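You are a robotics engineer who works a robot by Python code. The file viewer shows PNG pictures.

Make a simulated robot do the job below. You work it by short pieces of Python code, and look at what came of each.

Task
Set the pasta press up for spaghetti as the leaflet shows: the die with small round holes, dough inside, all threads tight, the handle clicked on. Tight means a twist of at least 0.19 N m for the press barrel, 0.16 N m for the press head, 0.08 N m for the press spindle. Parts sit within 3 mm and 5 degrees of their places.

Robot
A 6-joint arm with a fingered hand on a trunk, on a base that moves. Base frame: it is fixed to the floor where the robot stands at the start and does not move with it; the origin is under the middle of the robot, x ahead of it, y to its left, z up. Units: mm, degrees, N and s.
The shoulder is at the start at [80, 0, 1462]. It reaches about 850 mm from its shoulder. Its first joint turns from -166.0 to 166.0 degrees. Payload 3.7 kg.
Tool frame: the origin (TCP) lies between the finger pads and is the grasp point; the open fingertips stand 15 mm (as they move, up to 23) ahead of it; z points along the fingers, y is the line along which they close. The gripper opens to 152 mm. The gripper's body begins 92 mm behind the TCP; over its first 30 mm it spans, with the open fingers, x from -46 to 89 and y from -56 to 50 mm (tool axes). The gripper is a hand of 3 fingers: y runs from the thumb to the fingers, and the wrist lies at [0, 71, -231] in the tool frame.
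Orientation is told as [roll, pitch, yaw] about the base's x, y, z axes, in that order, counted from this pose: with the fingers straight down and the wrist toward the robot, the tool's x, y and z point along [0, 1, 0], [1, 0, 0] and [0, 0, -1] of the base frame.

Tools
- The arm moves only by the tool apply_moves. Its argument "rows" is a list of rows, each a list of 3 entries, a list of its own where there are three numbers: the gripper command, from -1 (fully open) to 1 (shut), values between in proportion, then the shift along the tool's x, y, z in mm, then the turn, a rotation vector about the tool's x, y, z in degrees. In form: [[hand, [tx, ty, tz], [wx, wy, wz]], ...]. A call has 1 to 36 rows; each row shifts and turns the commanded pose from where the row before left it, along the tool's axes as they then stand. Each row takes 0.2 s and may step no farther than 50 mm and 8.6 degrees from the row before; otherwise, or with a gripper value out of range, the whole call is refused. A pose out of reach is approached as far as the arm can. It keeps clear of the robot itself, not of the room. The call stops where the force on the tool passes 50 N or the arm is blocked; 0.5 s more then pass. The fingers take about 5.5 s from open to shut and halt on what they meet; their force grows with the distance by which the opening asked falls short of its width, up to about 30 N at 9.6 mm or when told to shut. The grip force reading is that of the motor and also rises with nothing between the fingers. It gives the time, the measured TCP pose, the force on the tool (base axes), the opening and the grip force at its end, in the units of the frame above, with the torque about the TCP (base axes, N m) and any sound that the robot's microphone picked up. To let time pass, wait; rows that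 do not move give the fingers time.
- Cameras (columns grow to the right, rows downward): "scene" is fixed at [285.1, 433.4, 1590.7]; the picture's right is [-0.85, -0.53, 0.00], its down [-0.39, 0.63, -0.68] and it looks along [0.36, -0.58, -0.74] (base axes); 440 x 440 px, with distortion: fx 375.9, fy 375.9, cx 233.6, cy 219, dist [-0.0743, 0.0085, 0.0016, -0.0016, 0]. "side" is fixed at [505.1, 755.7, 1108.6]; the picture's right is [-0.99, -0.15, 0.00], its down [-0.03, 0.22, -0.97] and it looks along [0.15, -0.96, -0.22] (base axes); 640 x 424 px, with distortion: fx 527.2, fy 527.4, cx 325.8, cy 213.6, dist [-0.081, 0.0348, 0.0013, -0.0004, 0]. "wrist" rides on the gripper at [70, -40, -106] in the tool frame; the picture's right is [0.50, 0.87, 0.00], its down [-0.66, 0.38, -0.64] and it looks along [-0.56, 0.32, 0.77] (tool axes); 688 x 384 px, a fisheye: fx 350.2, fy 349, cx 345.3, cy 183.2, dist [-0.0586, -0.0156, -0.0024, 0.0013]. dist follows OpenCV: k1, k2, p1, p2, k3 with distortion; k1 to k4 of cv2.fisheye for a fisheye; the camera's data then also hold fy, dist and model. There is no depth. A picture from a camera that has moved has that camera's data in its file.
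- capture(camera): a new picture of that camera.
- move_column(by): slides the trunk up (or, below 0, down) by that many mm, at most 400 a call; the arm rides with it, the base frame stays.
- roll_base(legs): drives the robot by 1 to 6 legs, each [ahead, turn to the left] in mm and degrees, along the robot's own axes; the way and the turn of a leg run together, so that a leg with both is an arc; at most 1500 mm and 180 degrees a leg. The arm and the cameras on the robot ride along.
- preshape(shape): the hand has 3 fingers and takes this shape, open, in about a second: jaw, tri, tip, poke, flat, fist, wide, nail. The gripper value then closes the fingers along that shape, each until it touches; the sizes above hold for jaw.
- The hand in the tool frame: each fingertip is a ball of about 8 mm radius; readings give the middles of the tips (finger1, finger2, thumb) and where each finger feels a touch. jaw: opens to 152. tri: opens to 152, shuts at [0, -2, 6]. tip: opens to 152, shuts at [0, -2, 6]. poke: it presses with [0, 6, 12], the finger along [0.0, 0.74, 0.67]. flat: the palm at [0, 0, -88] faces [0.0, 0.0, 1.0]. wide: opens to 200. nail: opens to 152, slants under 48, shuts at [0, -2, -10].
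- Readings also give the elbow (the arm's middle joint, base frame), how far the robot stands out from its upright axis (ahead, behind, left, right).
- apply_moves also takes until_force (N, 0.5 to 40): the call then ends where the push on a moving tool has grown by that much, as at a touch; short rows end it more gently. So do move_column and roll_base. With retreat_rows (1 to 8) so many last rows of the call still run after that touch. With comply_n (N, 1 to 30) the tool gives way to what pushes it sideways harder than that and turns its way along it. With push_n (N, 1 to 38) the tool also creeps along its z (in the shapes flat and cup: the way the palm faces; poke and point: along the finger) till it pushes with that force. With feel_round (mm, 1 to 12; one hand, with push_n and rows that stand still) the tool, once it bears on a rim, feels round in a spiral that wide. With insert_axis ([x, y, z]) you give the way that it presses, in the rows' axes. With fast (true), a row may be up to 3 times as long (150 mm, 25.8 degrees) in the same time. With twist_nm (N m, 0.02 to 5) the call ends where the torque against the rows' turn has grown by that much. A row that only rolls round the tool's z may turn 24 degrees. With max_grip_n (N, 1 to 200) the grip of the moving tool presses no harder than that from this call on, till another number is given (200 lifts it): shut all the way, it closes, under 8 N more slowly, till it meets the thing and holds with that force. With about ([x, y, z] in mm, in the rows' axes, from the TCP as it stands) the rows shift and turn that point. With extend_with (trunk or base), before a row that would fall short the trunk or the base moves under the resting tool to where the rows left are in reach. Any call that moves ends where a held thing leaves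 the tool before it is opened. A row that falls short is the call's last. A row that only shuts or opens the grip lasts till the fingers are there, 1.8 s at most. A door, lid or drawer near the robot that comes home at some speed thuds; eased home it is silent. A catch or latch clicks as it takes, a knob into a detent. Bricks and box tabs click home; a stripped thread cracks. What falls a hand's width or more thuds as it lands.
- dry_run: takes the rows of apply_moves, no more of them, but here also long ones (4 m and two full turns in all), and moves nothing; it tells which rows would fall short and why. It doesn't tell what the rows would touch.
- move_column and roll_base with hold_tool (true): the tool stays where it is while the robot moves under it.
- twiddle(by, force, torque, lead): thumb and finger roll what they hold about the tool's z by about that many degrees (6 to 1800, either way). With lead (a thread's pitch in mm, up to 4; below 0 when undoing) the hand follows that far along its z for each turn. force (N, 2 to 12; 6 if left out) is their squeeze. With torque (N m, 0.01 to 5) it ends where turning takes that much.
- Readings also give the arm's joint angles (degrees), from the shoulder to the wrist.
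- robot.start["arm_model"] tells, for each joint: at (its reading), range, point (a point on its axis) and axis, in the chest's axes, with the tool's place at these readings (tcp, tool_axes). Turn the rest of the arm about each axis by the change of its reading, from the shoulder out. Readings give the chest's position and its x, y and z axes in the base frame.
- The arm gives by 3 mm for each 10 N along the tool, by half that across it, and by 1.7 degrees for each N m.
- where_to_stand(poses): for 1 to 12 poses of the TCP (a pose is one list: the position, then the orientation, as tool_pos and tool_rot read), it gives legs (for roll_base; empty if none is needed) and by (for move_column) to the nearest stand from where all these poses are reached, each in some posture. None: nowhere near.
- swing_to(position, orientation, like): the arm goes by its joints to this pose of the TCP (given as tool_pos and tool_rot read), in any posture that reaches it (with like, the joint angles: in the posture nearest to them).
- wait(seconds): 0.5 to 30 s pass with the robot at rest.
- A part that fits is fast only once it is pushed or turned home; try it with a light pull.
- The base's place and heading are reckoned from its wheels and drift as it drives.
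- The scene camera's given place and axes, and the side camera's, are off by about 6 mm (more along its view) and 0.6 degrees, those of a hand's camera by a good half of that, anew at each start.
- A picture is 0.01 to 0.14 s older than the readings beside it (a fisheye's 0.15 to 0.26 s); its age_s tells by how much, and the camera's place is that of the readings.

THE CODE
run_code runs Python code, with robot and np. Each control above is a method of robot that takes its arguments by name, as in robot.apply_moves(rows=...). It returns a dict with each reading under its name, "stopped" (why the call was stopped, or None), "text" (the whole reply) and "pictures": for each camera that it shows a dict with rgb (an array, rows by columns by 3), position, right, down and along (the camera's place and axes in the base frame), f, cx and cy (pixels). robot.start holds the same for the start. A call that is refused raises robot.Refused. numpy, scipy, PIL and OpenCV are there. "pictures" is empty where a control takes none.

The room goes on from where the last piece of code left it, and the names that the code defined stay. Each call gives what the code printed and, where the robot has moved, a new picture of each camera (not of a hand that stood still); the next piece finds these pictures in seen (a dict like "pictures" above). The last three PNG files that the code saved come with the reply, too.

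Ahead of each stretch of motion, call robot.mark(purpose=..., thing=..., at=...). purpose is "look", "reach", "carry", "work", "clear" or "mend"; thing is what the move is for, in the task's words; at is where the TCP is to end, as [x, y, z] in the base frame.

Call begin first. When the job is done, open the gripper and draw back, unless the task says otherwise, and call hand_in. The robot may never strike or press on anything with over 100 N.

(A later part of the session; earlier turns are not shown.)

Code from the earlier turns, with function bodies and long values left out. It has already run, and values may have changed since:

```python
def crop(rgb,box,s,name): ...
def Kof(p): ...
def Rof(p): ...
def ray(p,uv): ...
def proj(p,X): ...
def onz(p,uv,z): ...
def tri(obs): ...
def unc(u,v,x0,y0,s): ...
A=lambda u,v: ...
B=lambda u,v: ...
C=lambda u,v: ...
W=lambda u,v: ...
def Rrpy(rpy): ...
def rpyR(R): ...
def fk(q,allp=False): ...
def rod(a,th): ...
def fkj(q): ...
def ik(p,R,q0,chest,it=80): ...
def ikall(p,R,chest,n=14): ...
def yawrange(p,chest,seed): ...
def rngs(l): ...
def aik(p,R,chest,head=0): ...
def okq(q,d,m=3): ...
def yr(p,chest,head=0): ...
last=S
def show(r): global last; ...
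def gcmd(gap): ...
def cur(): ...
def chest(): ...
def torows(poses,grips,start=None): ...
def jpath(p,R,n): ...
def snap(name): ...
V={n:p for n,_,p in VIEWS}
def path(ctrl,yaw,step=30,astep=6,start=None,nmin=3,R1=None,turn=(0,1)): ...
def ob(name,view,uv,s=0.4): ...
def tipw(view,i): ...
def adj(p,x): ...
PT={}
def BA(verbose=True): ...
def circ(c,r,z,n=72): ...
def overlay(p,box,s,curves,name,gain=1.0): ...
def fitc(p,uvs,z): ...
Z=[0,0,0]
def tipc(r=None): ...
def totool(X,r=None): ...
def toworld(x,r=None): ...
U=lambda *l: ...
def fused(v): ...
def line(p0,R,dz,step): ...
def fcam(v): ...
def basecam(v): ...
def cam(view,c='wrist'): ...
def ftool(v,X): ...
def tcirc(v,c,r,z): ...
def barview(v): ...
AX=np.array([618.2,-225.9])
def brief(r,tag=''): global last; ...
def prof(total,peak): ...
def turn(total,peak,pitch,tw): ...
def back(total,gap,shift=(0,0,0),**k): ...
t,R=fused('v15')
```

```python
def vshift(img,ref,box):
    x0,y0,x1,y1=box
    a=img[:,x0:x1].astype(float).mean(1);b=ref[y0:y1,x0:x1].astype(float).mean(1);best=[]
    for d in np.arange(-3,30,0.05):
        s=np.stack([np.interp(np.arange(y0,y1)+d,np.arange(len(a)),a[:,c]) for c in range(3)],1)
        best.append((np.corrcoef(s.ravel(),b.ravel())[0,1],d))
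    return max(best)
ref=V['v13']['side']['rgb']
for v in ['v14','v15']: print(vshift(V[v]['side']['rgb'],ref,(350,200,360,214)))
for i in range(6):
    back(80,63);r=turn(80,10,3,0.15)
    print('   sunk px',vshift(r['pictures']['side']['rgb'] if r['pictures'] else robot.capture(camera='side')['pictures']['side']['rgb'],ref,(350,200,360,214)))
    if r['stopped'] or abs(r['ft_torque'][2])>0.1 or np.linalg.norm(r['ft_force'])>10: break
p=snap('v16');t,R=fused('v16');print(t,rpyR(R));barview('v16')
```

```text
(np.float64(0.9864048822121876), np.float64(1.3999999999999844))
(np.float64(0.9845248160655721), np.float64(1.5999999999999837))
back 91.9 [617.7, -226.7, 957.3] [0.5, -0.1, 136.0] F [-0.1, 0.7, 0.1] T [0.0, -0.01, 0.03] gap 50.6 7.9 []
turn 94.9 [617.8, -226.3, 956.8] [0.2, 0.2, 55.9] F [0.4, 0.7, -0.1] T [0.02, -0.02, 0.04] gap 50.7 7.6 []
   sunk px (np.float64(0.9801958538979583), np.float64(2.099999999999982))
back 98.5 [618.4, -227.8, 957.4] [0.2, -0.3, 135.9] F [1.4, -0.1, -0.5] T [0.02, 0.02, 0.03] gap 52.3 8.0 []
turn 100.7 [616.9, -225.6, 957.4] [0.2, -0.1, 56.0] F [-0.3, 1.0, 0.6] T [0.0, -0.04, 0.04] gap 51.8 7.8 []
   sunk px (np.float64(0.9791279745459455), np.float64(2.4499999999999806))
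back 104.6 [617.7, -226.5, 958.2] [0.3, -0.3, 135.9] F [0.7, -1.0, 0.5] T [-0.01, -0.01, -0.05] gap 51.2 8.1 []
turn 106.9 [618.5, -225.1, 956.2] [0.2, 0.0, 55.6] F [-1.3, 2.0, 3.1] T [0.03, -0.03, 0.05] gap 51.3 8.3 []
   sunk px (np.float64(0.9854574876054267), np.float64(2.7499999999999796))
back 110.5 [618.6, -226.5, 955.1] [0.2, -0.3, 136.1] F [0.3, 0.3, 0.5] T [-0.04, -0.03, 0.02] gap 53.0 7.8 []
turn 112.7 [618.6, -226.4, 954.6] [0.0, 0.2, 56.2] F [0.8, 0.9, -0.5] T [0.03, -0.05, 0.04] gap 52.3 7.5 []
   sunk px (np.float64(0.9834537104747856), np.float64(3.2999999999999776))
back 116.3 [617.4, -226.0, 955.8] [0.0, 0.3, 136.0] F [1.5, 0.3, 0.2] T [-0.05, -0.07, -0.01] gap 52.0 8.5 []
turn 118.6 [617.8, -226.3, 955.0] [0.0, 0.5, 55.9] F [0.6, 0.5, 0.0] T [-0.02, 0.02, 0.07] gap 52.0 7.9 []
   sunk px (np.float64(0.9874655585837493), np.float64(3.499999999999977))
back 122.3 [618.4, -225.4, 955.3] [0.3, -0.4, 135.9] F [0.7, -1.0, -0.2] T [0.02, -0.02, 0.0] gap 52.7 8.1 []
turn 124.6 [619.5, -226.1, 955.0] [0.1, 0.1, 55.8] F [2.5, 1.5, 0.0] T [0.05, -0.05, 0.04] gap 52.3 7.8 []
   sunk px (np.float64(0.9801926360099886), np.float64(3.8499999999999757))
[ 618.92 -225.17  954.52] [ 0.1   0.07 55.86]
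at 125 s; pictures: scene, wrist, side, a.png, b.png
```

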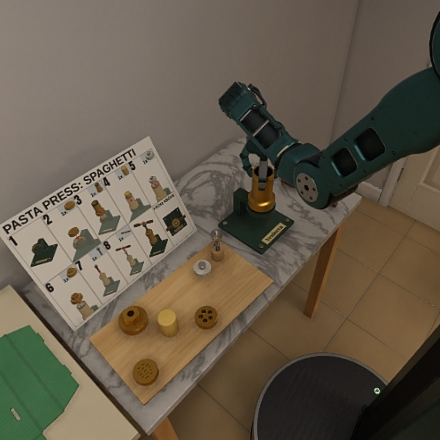

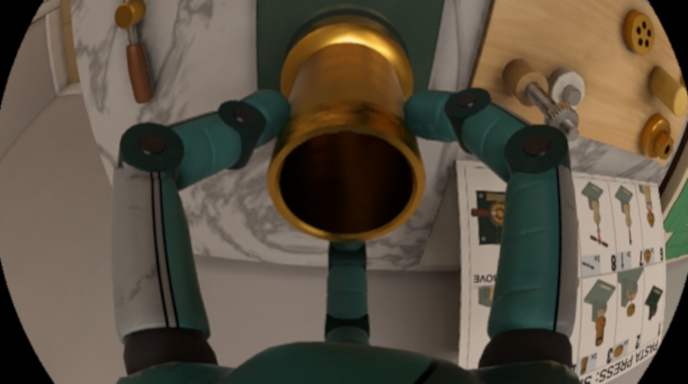

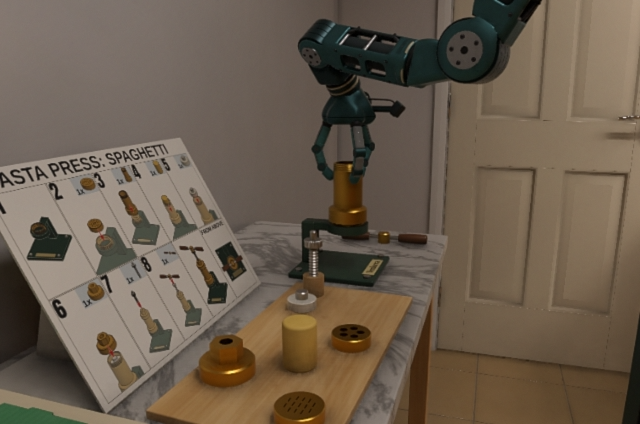

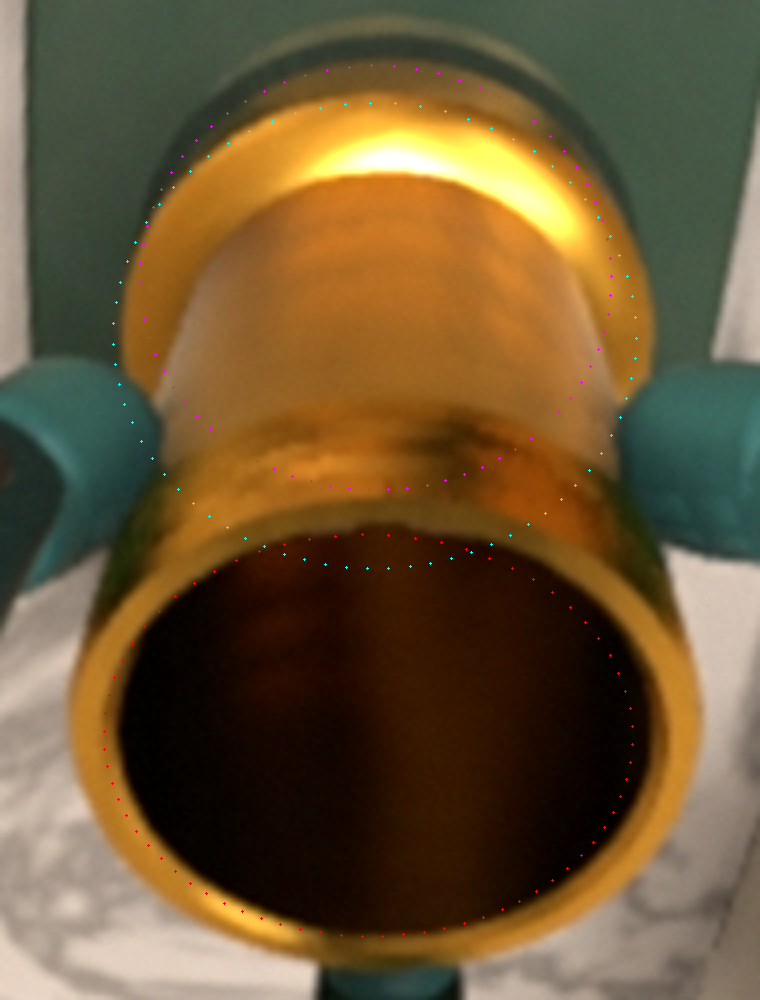

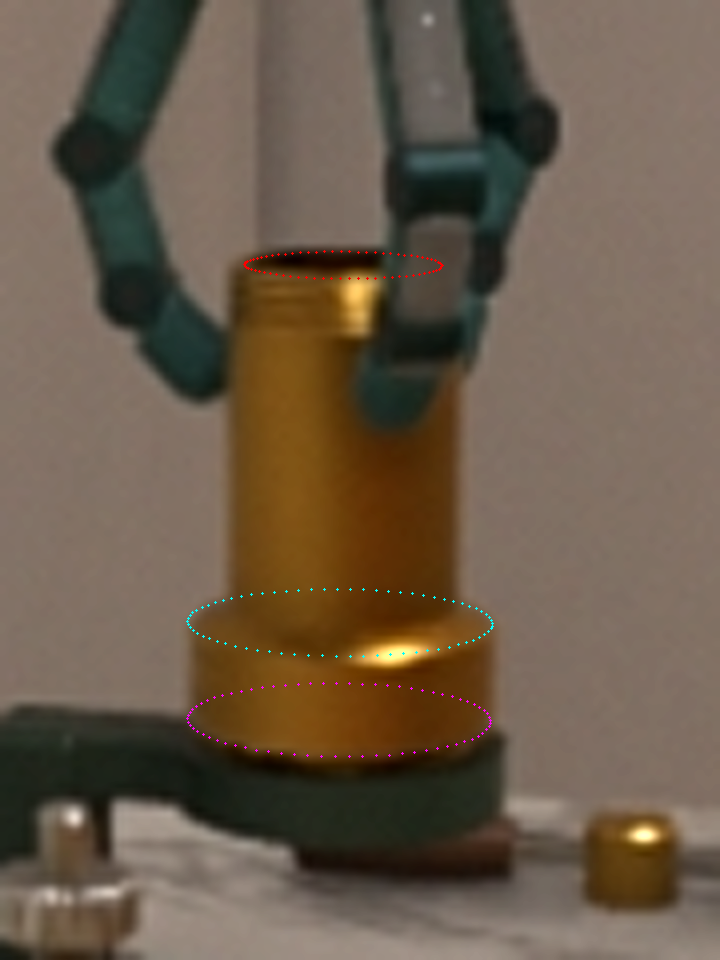

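```python
for i in range(8):
    back(80,63);r=turn(80,8,3,0.15)
    print('   sunk px',vshift(r['pictures']['side']['rgb'] if r['pictures'] else robot.capture(camera='side')['pictures']['side']['rgb'],ref,(350,200,360,214)))
    if r['stopped'] or abs(r['ft_torque'][2])>0.11 or np.linalg.norm(r['ft_force'])>10: break
print(r['text'])
p=snap('v17');t,R=fused('v17');print(t,rpyR(R));barview('v17')
```

```text
back 128.1 [617.9, -225.9, 954.5] [0.0, 0.0, 136.0] F [-0.2, -0.8, 0.1] T [0.01, -0.02, 0.01] gap 51.6 8.0 []
turn 130.7 [619.1, -225.9, 953.0] [0.1, -0.1, 55.8] F [2.9, 1.7, 0.2] T [0.01, -0.01, 0.08] gap 53.0 8.1 []
   sunk px (np.float64(0.9767929472115077), np.float64(4.249999999999974))
back 134.2 [618.8, -226.1, 952.6] [0.0, -0.1, 136.1] F [1.4, -0.2, -0.8] T [0.04, 0.01, 0.03] gap 51.2 7.7 []
turn 136.0 [619.9, -226.3, 953.9] [0.2, -0.1, 98.9] F [1.5, -0.3, 0.1] T [0.06, -0.01, -0.25] gap 51.2 7.6 ['stopped in row 7: the torque grew by the amount asked; the commanded pose is now the measured one']
   sunk px (np.float64(0.9923243169424886), np.float64(4.4499999999999735))
clock: 136.0
tool_pos: [619.9, -226.3, 953.9]
tool_rot: [0.2, -0.1, 98.9]
ft_force: [1.5, -0.3, 0.1]
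ft_torque: [0.06, -0.01, -0.25]
finger_gap: 51.2
finger_force: 7.6
shape: tip
fingertips: [[29.8, 17.8, 5.4], [-29.5, 16.4, 6.4], [-0.4, -33.6, 6.3]]
touch: [[24.7, 13.6, 6.3], [-25.3, 13.6, 5.7], [-0.5, -27.2, 5.5]]
joint angles: [24.5, 15.2, 0.0, 91.9, -32.8, -83.7, -126.6]
elbow: [374.8, -49.0, 1139.9]
joints allow a turn about the tool's z of: [60.0, -40.0]
trunk travel left (down, up): [-821.0, 19.0]
robot x, y, heading: [181.8, 2.8, -0.1]
stands out: [503.0, 268.0, 304.0, 304.0]
chest position: [179.7, 1.8, 1461.0]
chest axes: [[1.0, 0.0013, 0.0001], [-0.0013, 1.0, 0.0], [-0.0001, 0.0, 1.0]]
stopped in row 7: the torque grew by the amount asked; the commanded pose is now the measured one
[ 619.21 -226.09  953.53] [ 0.16 -0.08 98.88]
at 136 s; pictures: scene, wrist, side, a.png, b.png
```

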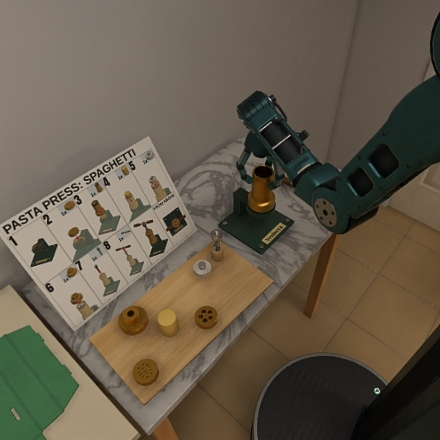

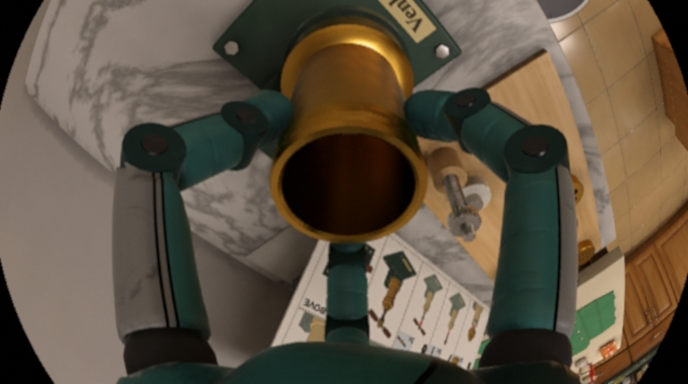

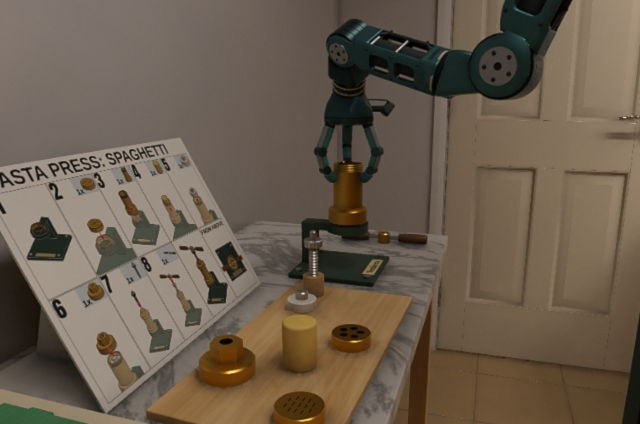

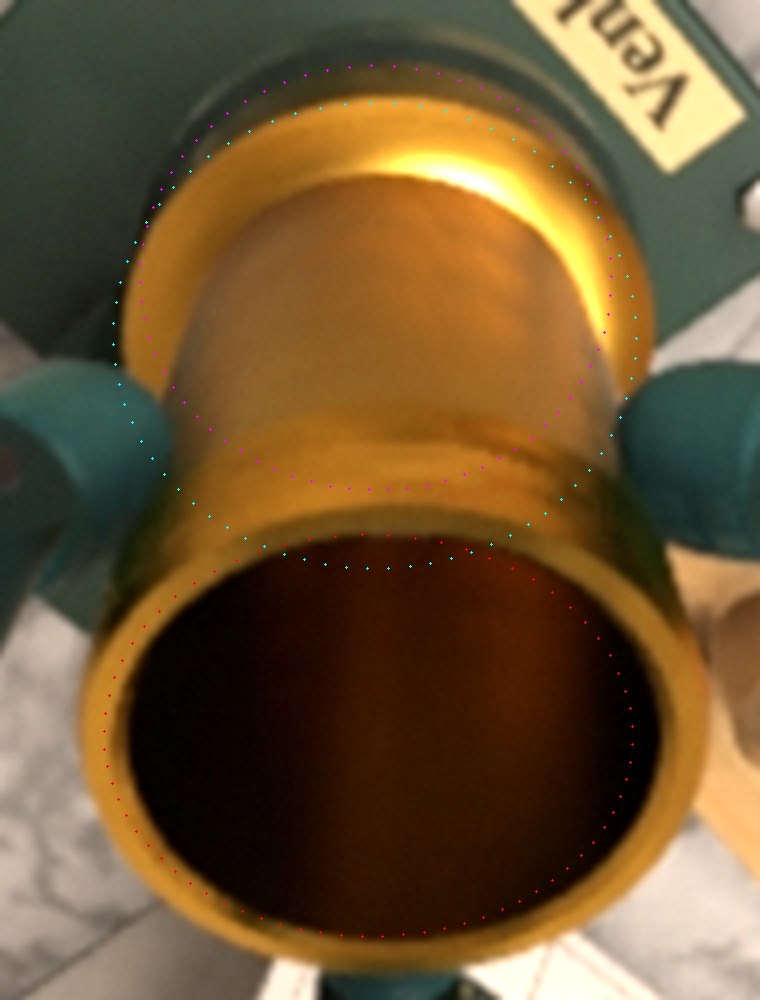

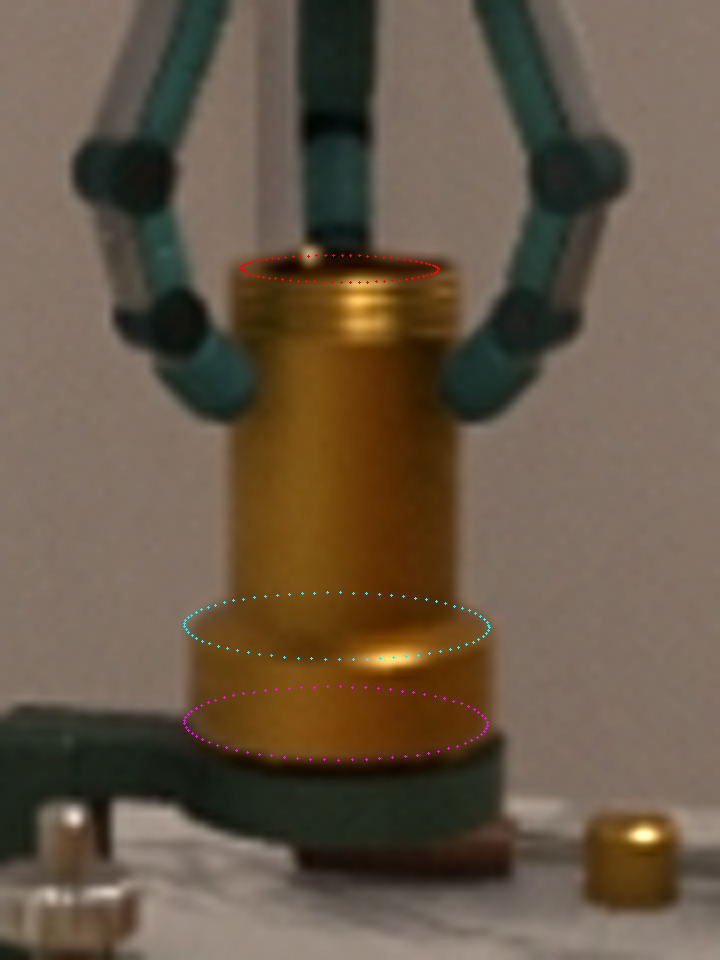

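```python
def tq(n=6):
    return np.mean([robot.capture(camera='side')['ft_torque'] for _ in range(n)],0).round(3).tolist()
brief(robot.apply_moves(rows=[[1,Z,[0,0,1]]]*4,twist_nm=0.65),'snug')
print([robot.capture(camera='side')['ft_torque'] for _ in range(3)])
```

```text
snug 137.0 [619.9, -226.6, 953.9] [0.3, -0.1, 95.5] F [0.8, 0.3, -0.2] T [0.04, -0.04, 0.17] gap 50.5 8.1 []
Traceback (most recent call last):
  File "code34", line 5, in <module>
    print([robot.capture(camera='side')['ft_torque'] for _ in range(3)])
           ~~~~~~~~~~~~~~~~~~~~~~~~~~~~^^^^^^^^^^^^^
KeyError: 'ft_torque'
at 137 s; pictures: scene, wrist, side
```

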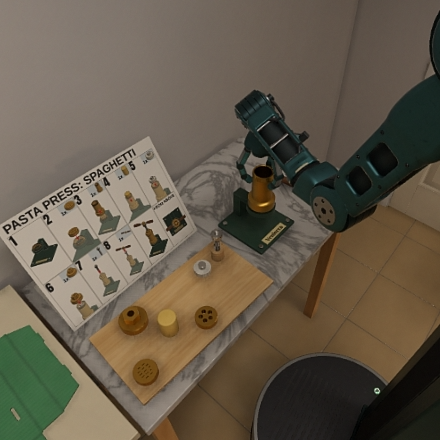

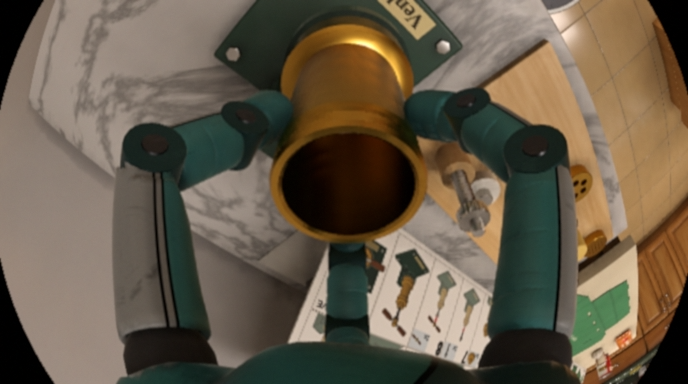

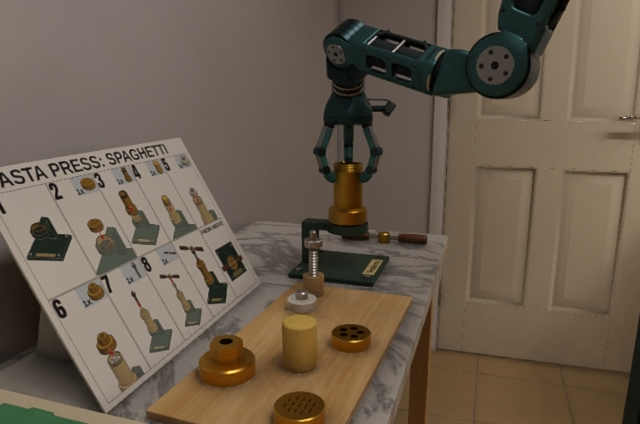

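```python
for i in range(5):
    r=brief(robot.apply_moves(rows=[[1,Z,[0,0,1]]]*2),'snug')
    if r['ft_torque'][2]>0.30: break
```

```text
snug 137.7 [619.7, -226.7, 953.9] [0.3, -0.1, 93.7] F [1.3, -2.0, 1.2] T [0.04, -0.06, 0.3] gap 50.7 8.1 []
snug 138.5 [619.5, -226.7, 954.0] [0.1, 0.0, 91.8] F [-0.3, -2.3, 0.6] T [-0.01, -0.04, 0.3] gap 49.6 8.1 []
snug 139.4 [619.4, -226.8, 953.8] [-0.1, 0.2, 89.6] F [1.0, -2.5, -0.2] T [-0.04, -0.05, 0.33] gap 50.1 8.5 []
at 139 s; pictures: scene, wrist, side
```

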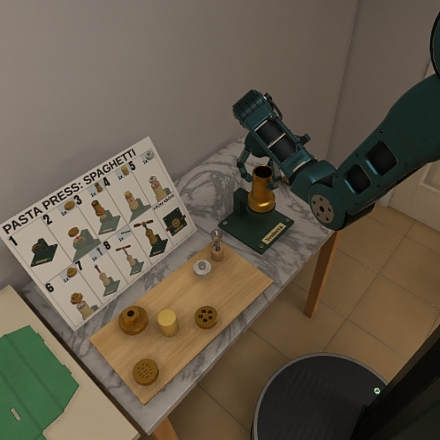

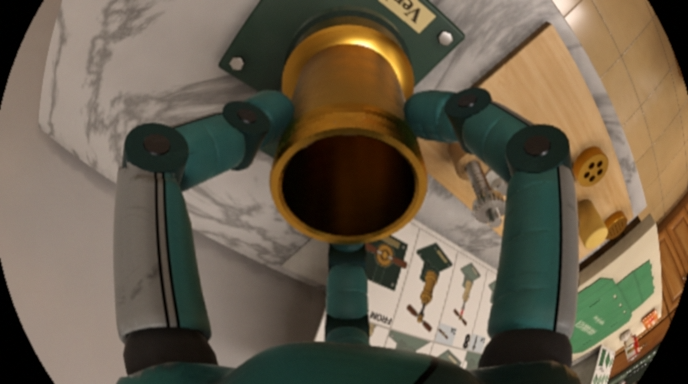

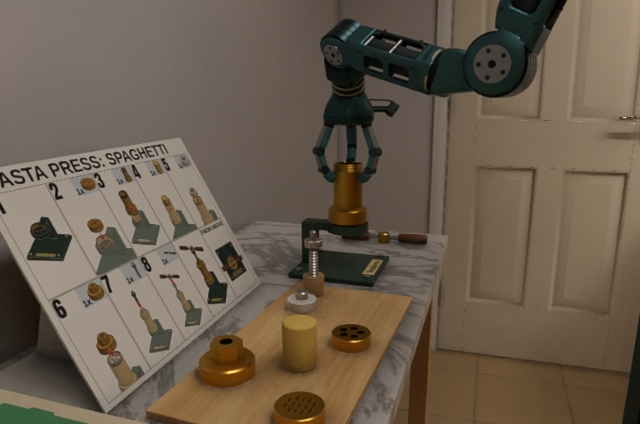

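```python
p0,R0=cur()
robot.mark(purpose='clear',thing='press barrel',at=p0.tolist())
brief(robot.apply_moves(rows=[[gcmd(68),Z,Z]]))
tg=np.array([630.6,172.5,862.])
ps=path([p0+[0,0,95],[622,-120,1030],[630,172,950],tg],130,step=30)
print(np.array([p for p,_ in ps]))
rows=torows(ps,[gcmd(68)]*6+[gcmd(62)]*(len(ps)-6))
d=robot.dry_run(rows=rows);print(d['text'])
```

```text
140.5 [617.9, -226.3, 952.3] [0.0, 0.0, 89.1] F [-0.3, -0.1, -0.8] T [-0.01, -0.01, -0.01] gap 67.4 0.0 []
[[ 618.12 -226.09  965.77]
 [ 618.46 -224.58  984.89]
 [ 618.96 -219.53 1008.49]
 [ 619.74 -204.85 1032.45]
 [ 620.67 -174.69 1039.61]
 [ 621.53 -140.51 1032.7 ]
 [ 622.47 -104.47 1024.23]
 [ 623.47  -67.18 1014.85]
 [ 624.49  -29.29 1004.93]
 [ 625.52    8.52  994.77]
 [ 626.54   45.5   984.24]
 [ 627.51   80.2   971.39]
 [ 628.41  111.27  955.58]
 [ 629.2   137.08  936.71]
 [ 629.82  155.91  915.46]
 [ 630.24  166.94  894.02]
 [ 630.49  171.54  875.43]
 [ 630.6   172.5   862.  ]]
every row is in reach
fingertips at the last pose, as now bent (base frame): [[590.0, 165.0, 857.0], [645.0, 211.0, 857.0], [658.0, 140.0, 857.0]]
at 141 s; pictures: scene, wrist, side
```

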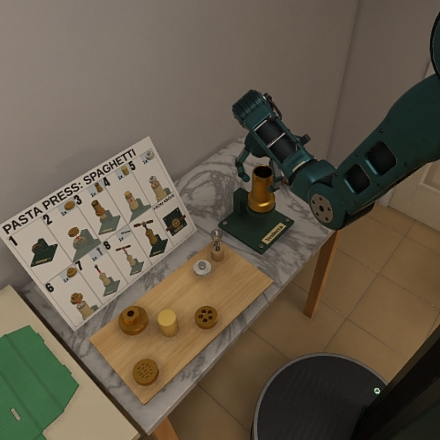

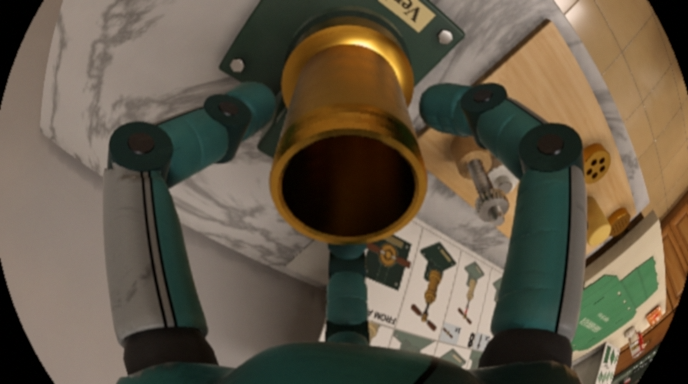

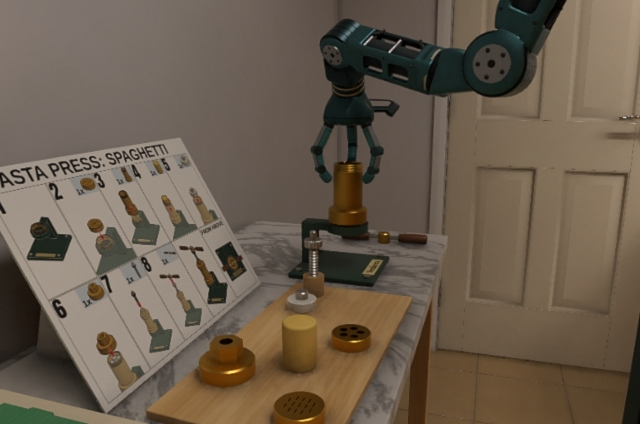

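```python
ps=path([p0+[0,0,80],[622,-120,1015],[630,172,940],tg],130,step=30)
rows=torows(ps,[gcmd(68)]*6+[gcmd(62)]*(len(ps)-6))
robot.mark(purpose='reach',thing='dough',at=tg.tolist())
show(robot.apply_moves(rows=rows))
p=snap('v18');t,R=fused('v18');print(t,rpyR(R))
d=PT['dough top'];h=PT['head top']
cur_=[circ(d,20.5,d[2]),circ(d,20.5,771.5),circ(h,7,h[2]),circ(h,33,771.5),circ(h,33,792)]
overlay(cam('v18'),(150,20,450,280),4,cur_,'a.png');overlay(cam('v18','side'),(180,270,360,400),6,cur_,'b.png',1.2);
```

```text
clock=144.5 tool_pos=[628.2, 171.7, 862.1] tool_rot=[0.3, -0.4, 130.0] ft_force=[0.3, 0.7, 0.3] ft_torque=[-0.04, -0.01, 0.0] finger_gap=61.4 finger_force=0.1
    fingertips: [[34.1, 20.3, 6.4], [-34.1, 19.1, 6.0], [-0.6, -38.6, 6.3]]
    joint angles: [-34.3, 17.8, 0.0, 68.3, -39.7, -83.6, -92.0]
    joints allow a turn about the tool's z of: [280.0, -70.0]
    chest position: [180.1, 1.9, 1461.0]
[628.56 171.95 862.49] [  0.23  -0.37 129.94]
at 145 s; pictures: scene, wrist, side, a.png, b.png
```

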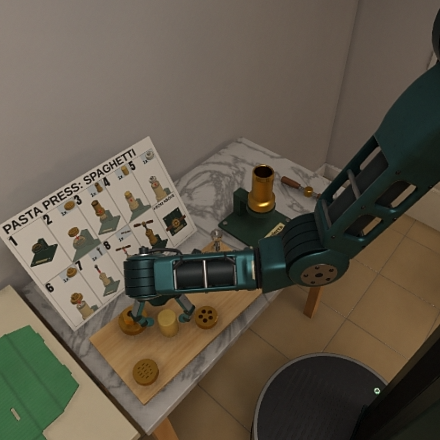

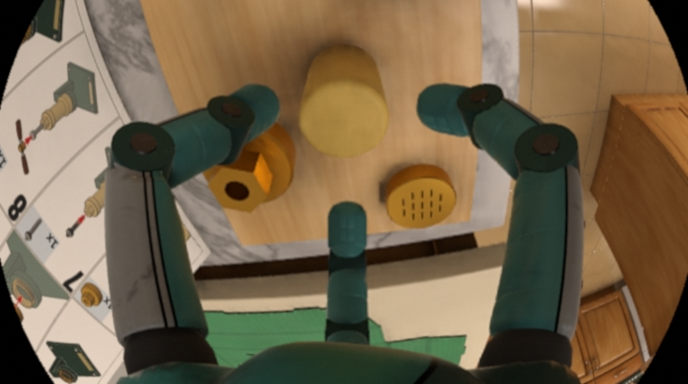

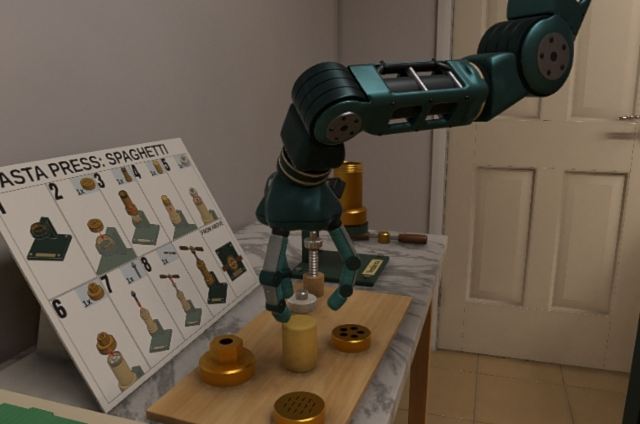

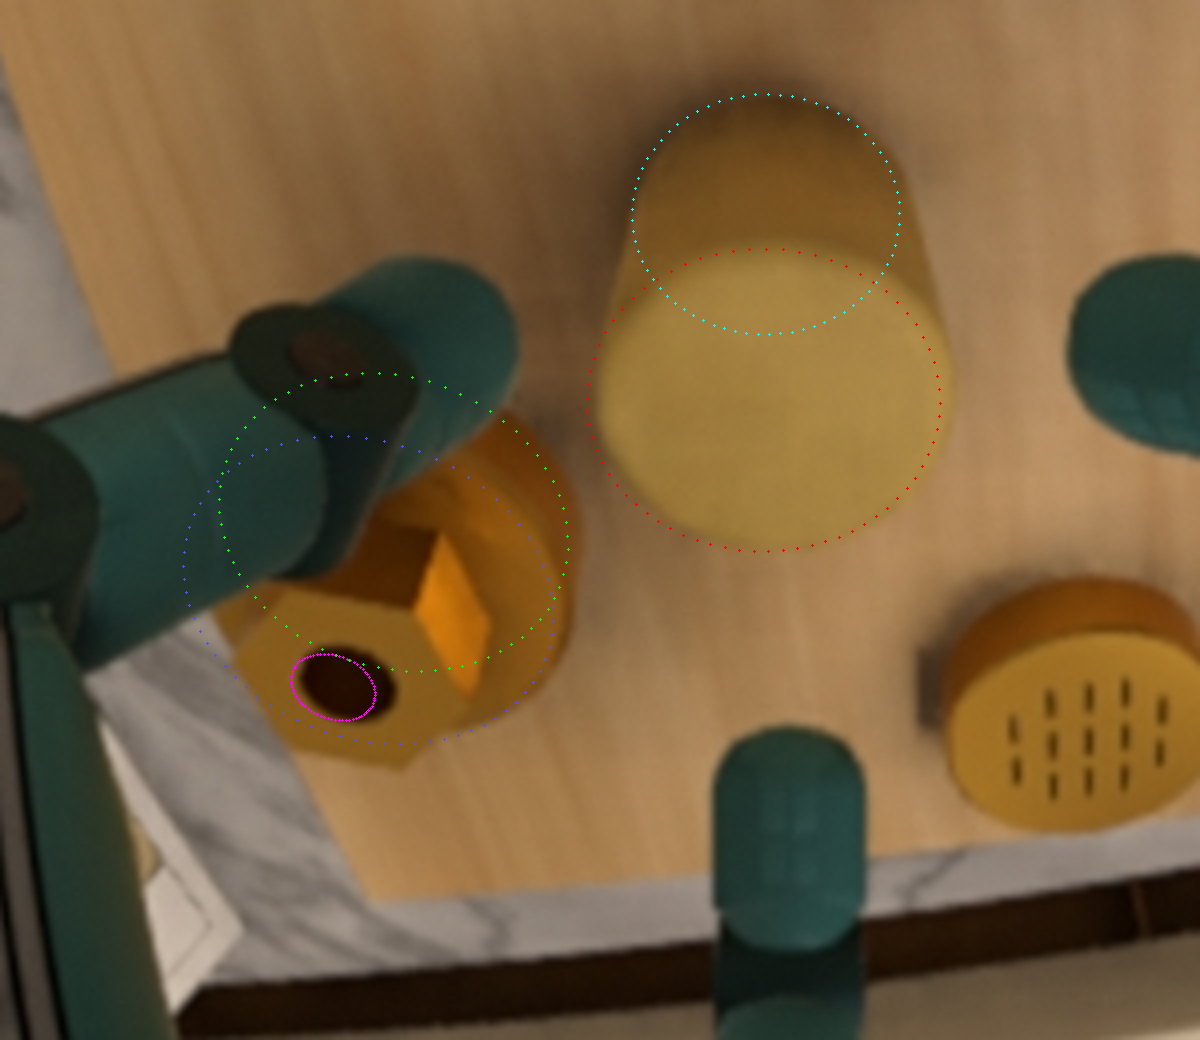

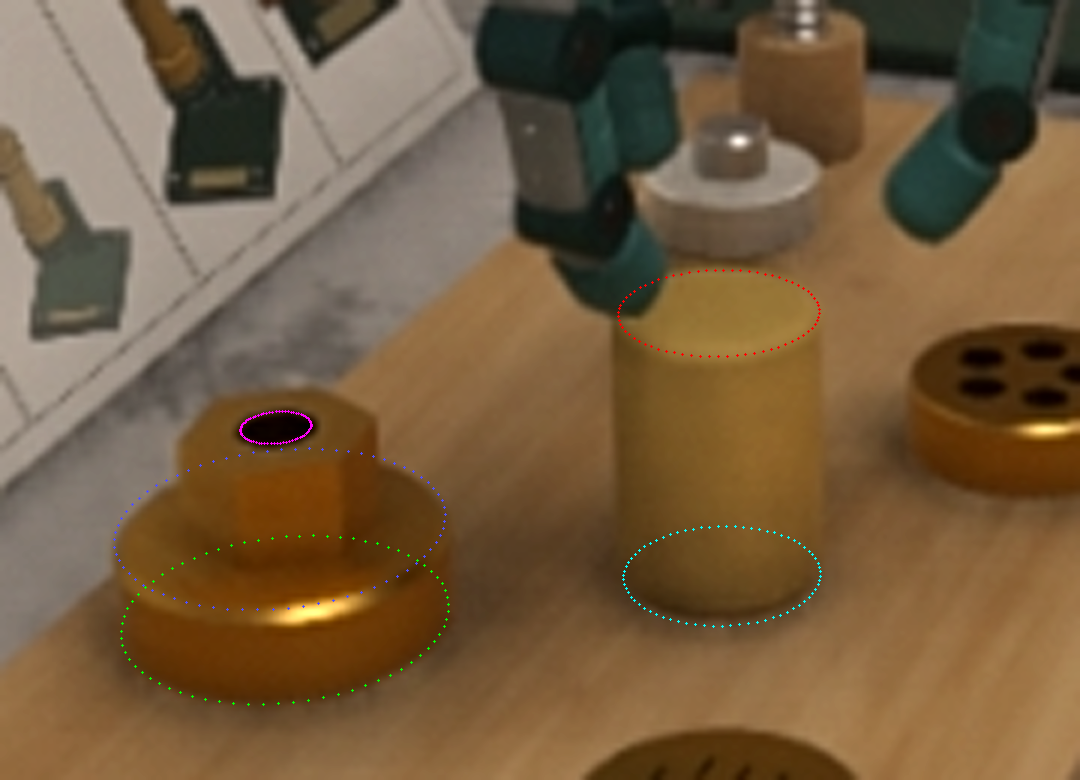

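```python
tg=np.array([630.6,172.5,829.])
robot.mark(purpose='reach',thing='dough',at=tg.tolist())
st=fused('v18')
brief(robot.apply_moves(rows=torows(path([tg+[0,0,18],tg],130,step=9,start=st),gcmd(53),start=st)+[[1,Z,Z]],max_grip_n=5))
print(tipc());p=snap('v19');w=p['wrist']['rgb'];print(fused('v19')[0])
if last['finger_force']>3 and 34<last['finger_gap']<46:
    p0,R0=fused('v19');off=Rrpy([0,0,125])@np.r_[tipc()[0][:2],0]
    tg=np.r_[AX,1044]-off
    ps=path([p0+[0,0,130],[624,-60,1070],tg+[0,0,22],tg],125,step=28,start=(p0,R0))
    print(np.array([p for p,_ in ps]))
    robot.mark(purpose='carry',thing='dough',at=tg.tolist())
    brief(robot.apply_moves(rows=torows(ps,1,start=(p0,R0))))
    p=snap('v20');print(fused('v20')[0],tipc());do=tipc()[0]
    cur_=[tcirc('v20',do,21,-2),tcirc('v20',do,21,57.5),circ(AX,23.2,971.5),circ(AX,27,971.5)]
    overlay(cam('v20'),(250,0,440,220),5,cur_,'a.png',1.2);overlay(cam('v20','side'),(305,90,395,190),9,cur_,'b.png',1.4);overlay(cam('v20','scene'),(225,120,305,200),11,cur_,'c.png',1.4);
```

```text
147.0 [632.3, 173.0, 829.4] [0.1, 0.1, 129.8] F [-0.6, -0.1, 0.8] T [0.0, 0.03, 0.0] gap 40.6 5.1 []
(array([0.66, 0.68, 6.03]), np.float64(27.182405767535894))
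[632.03 172.7  829.22]
[[ 632.02  172.45  841.05]
 [ 631.98  171.23  857.5 ]
 [ 631.87  168.11  877.92]
 [ 631.66  161.93  901.4 ]
 [ 631.29  151.46  926.69]
 [ 630.75  135.67  952.16]
 [ 630.01  114.27  976.  ]
 [ 629.1    87.9   996.8 ]
 [ 628.06   57.79 1013.92]
 [ 626.97   25.74 1028.43]
 [ 625.86   -6.95 1041.41]
 [ 624.78  -39.85 1052.32]
 [ 623.73  -72.41 1060.66]
 [ 622.74 -104.02 1066.  ]
 [ 621.83 -133.93 1068.05]
 [ 621.03 -161.31 1067.26]
 [ 620.32 -185.48 1064.99]
 [ 619.73 -205.7  1060.89]
 [ 619.29 -220.58 1053.99]
 [ 619.13 -226.08 1044.  ]]
 151.5 [620.9, -225.3, 1046.1] [-0.1, 0.0, 125.4] F [0.4, 0.1, -0.9] T [0.02, 0.02, 0.0] gap 40.5 4.4 []
[ 621.07 -224.37 1045.83] (array([0.66, 0.68, 6.03]), np.float64(27.182405767535894))
at 151 s; pictures: scene, wrist, side, a.png, b.png, c.png
```

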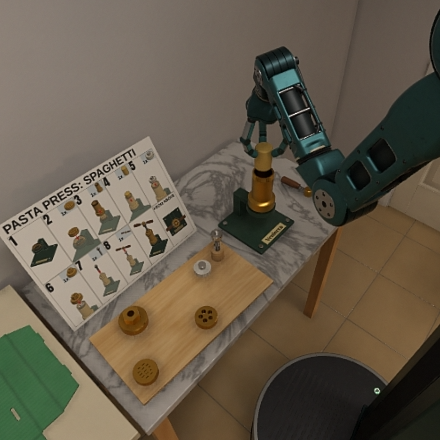

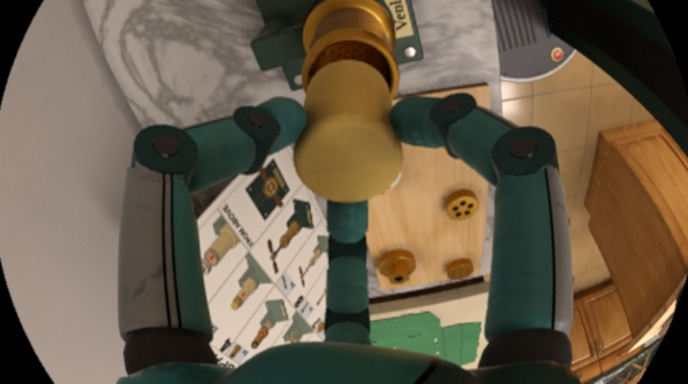

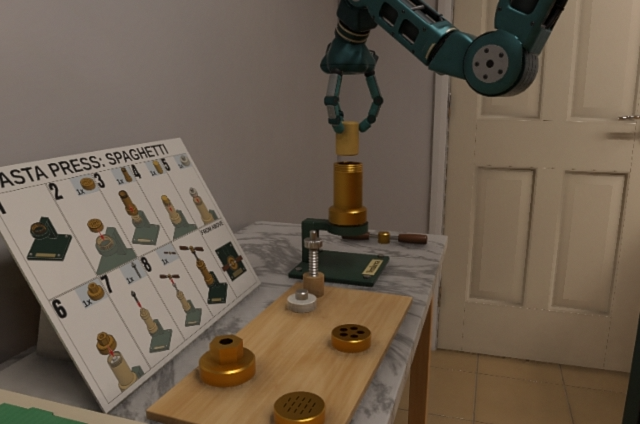

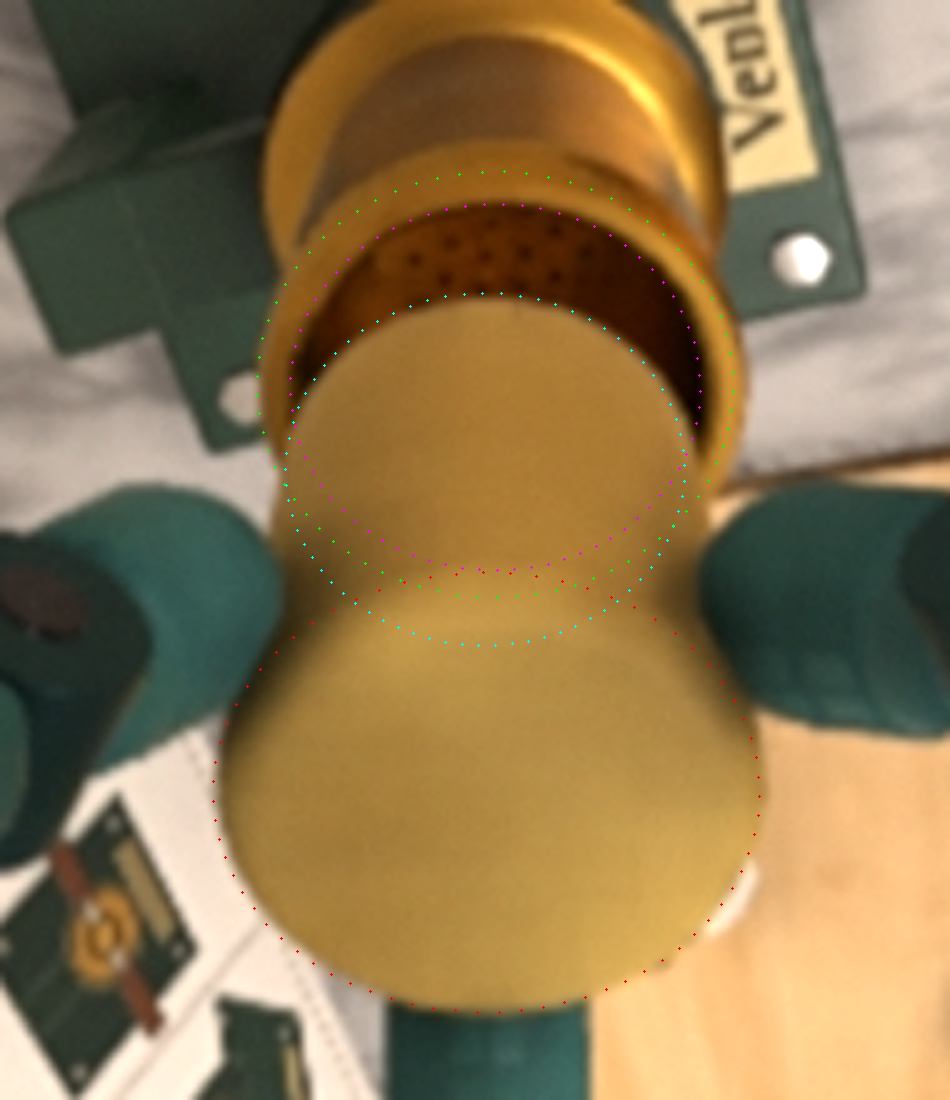

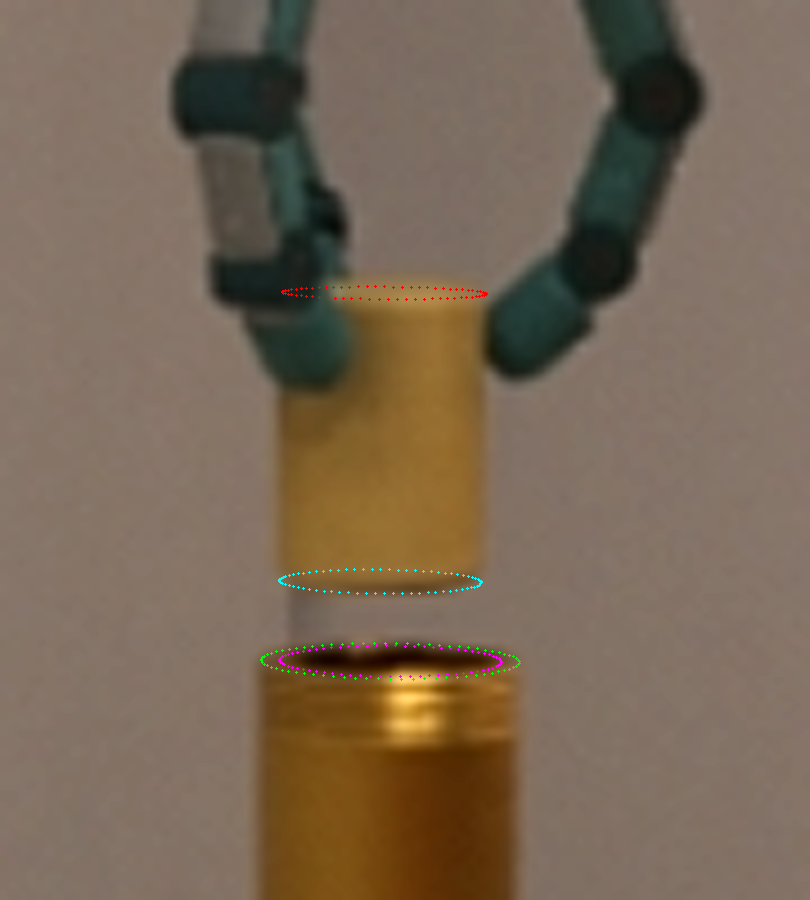

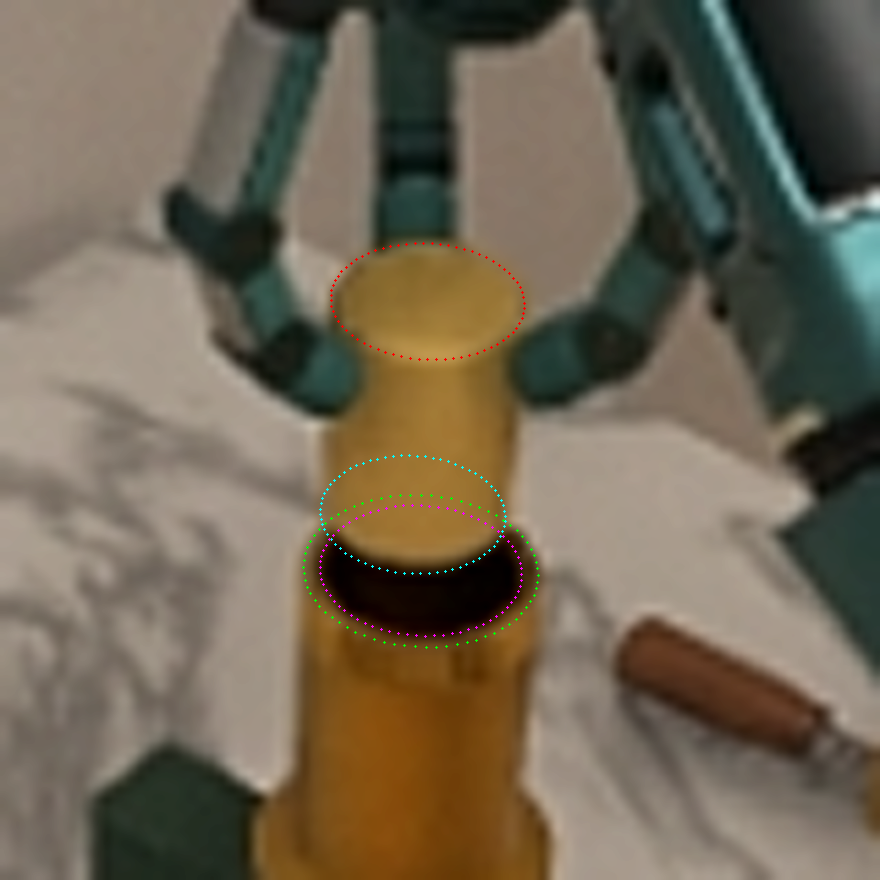

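```python
p0,R0=fused('v20');tg=np.array([p0[0]-2,p0[1]-1.3,987.5])
robot.mark(purpose='carry',thing='dough',at=tg.tolist())
ps=path([[tg[0],tg[1],1040],[tg[0],tg[1],1030],tg],125,step=4.5,start=(p0,R0))
brief(robot.apply_moves(rows=torows(ps,1,start=(p0,R0)),until_force=3))
p=snap('v21');print(fused('v21')[0],tipc())
cur_=[tcirc('v21',do,21,-2),circ(AX,23.2,971.5),circ(AX,27,971.5)]
overlay(cam('v21'),(250,0,440,220),4,cur_,'a.png',1.2);overlay(cam('v21','side'),(305,110,395,190),9,cur_,'b.png',1.4);
```

```text
154.9 [618.8, -229.0, 987.4] [0.4, 0.0, 124.9] F [0.0, 0.2, -0.2] T [0.06, -0.03, 0.02] gap 40.4 5.3 ["stopped in row 14: the force on the tool changed by as much as was asked; the commanded pose now lies on the row's line, as far along as the tool got"]
[ 619.3  -228.72  987.95] (array([0.66, 0.68, 6.03]), np.float64(27.182405767535894))
at 155 s; pictures: scene, wrist, side, a.png, b.png
```

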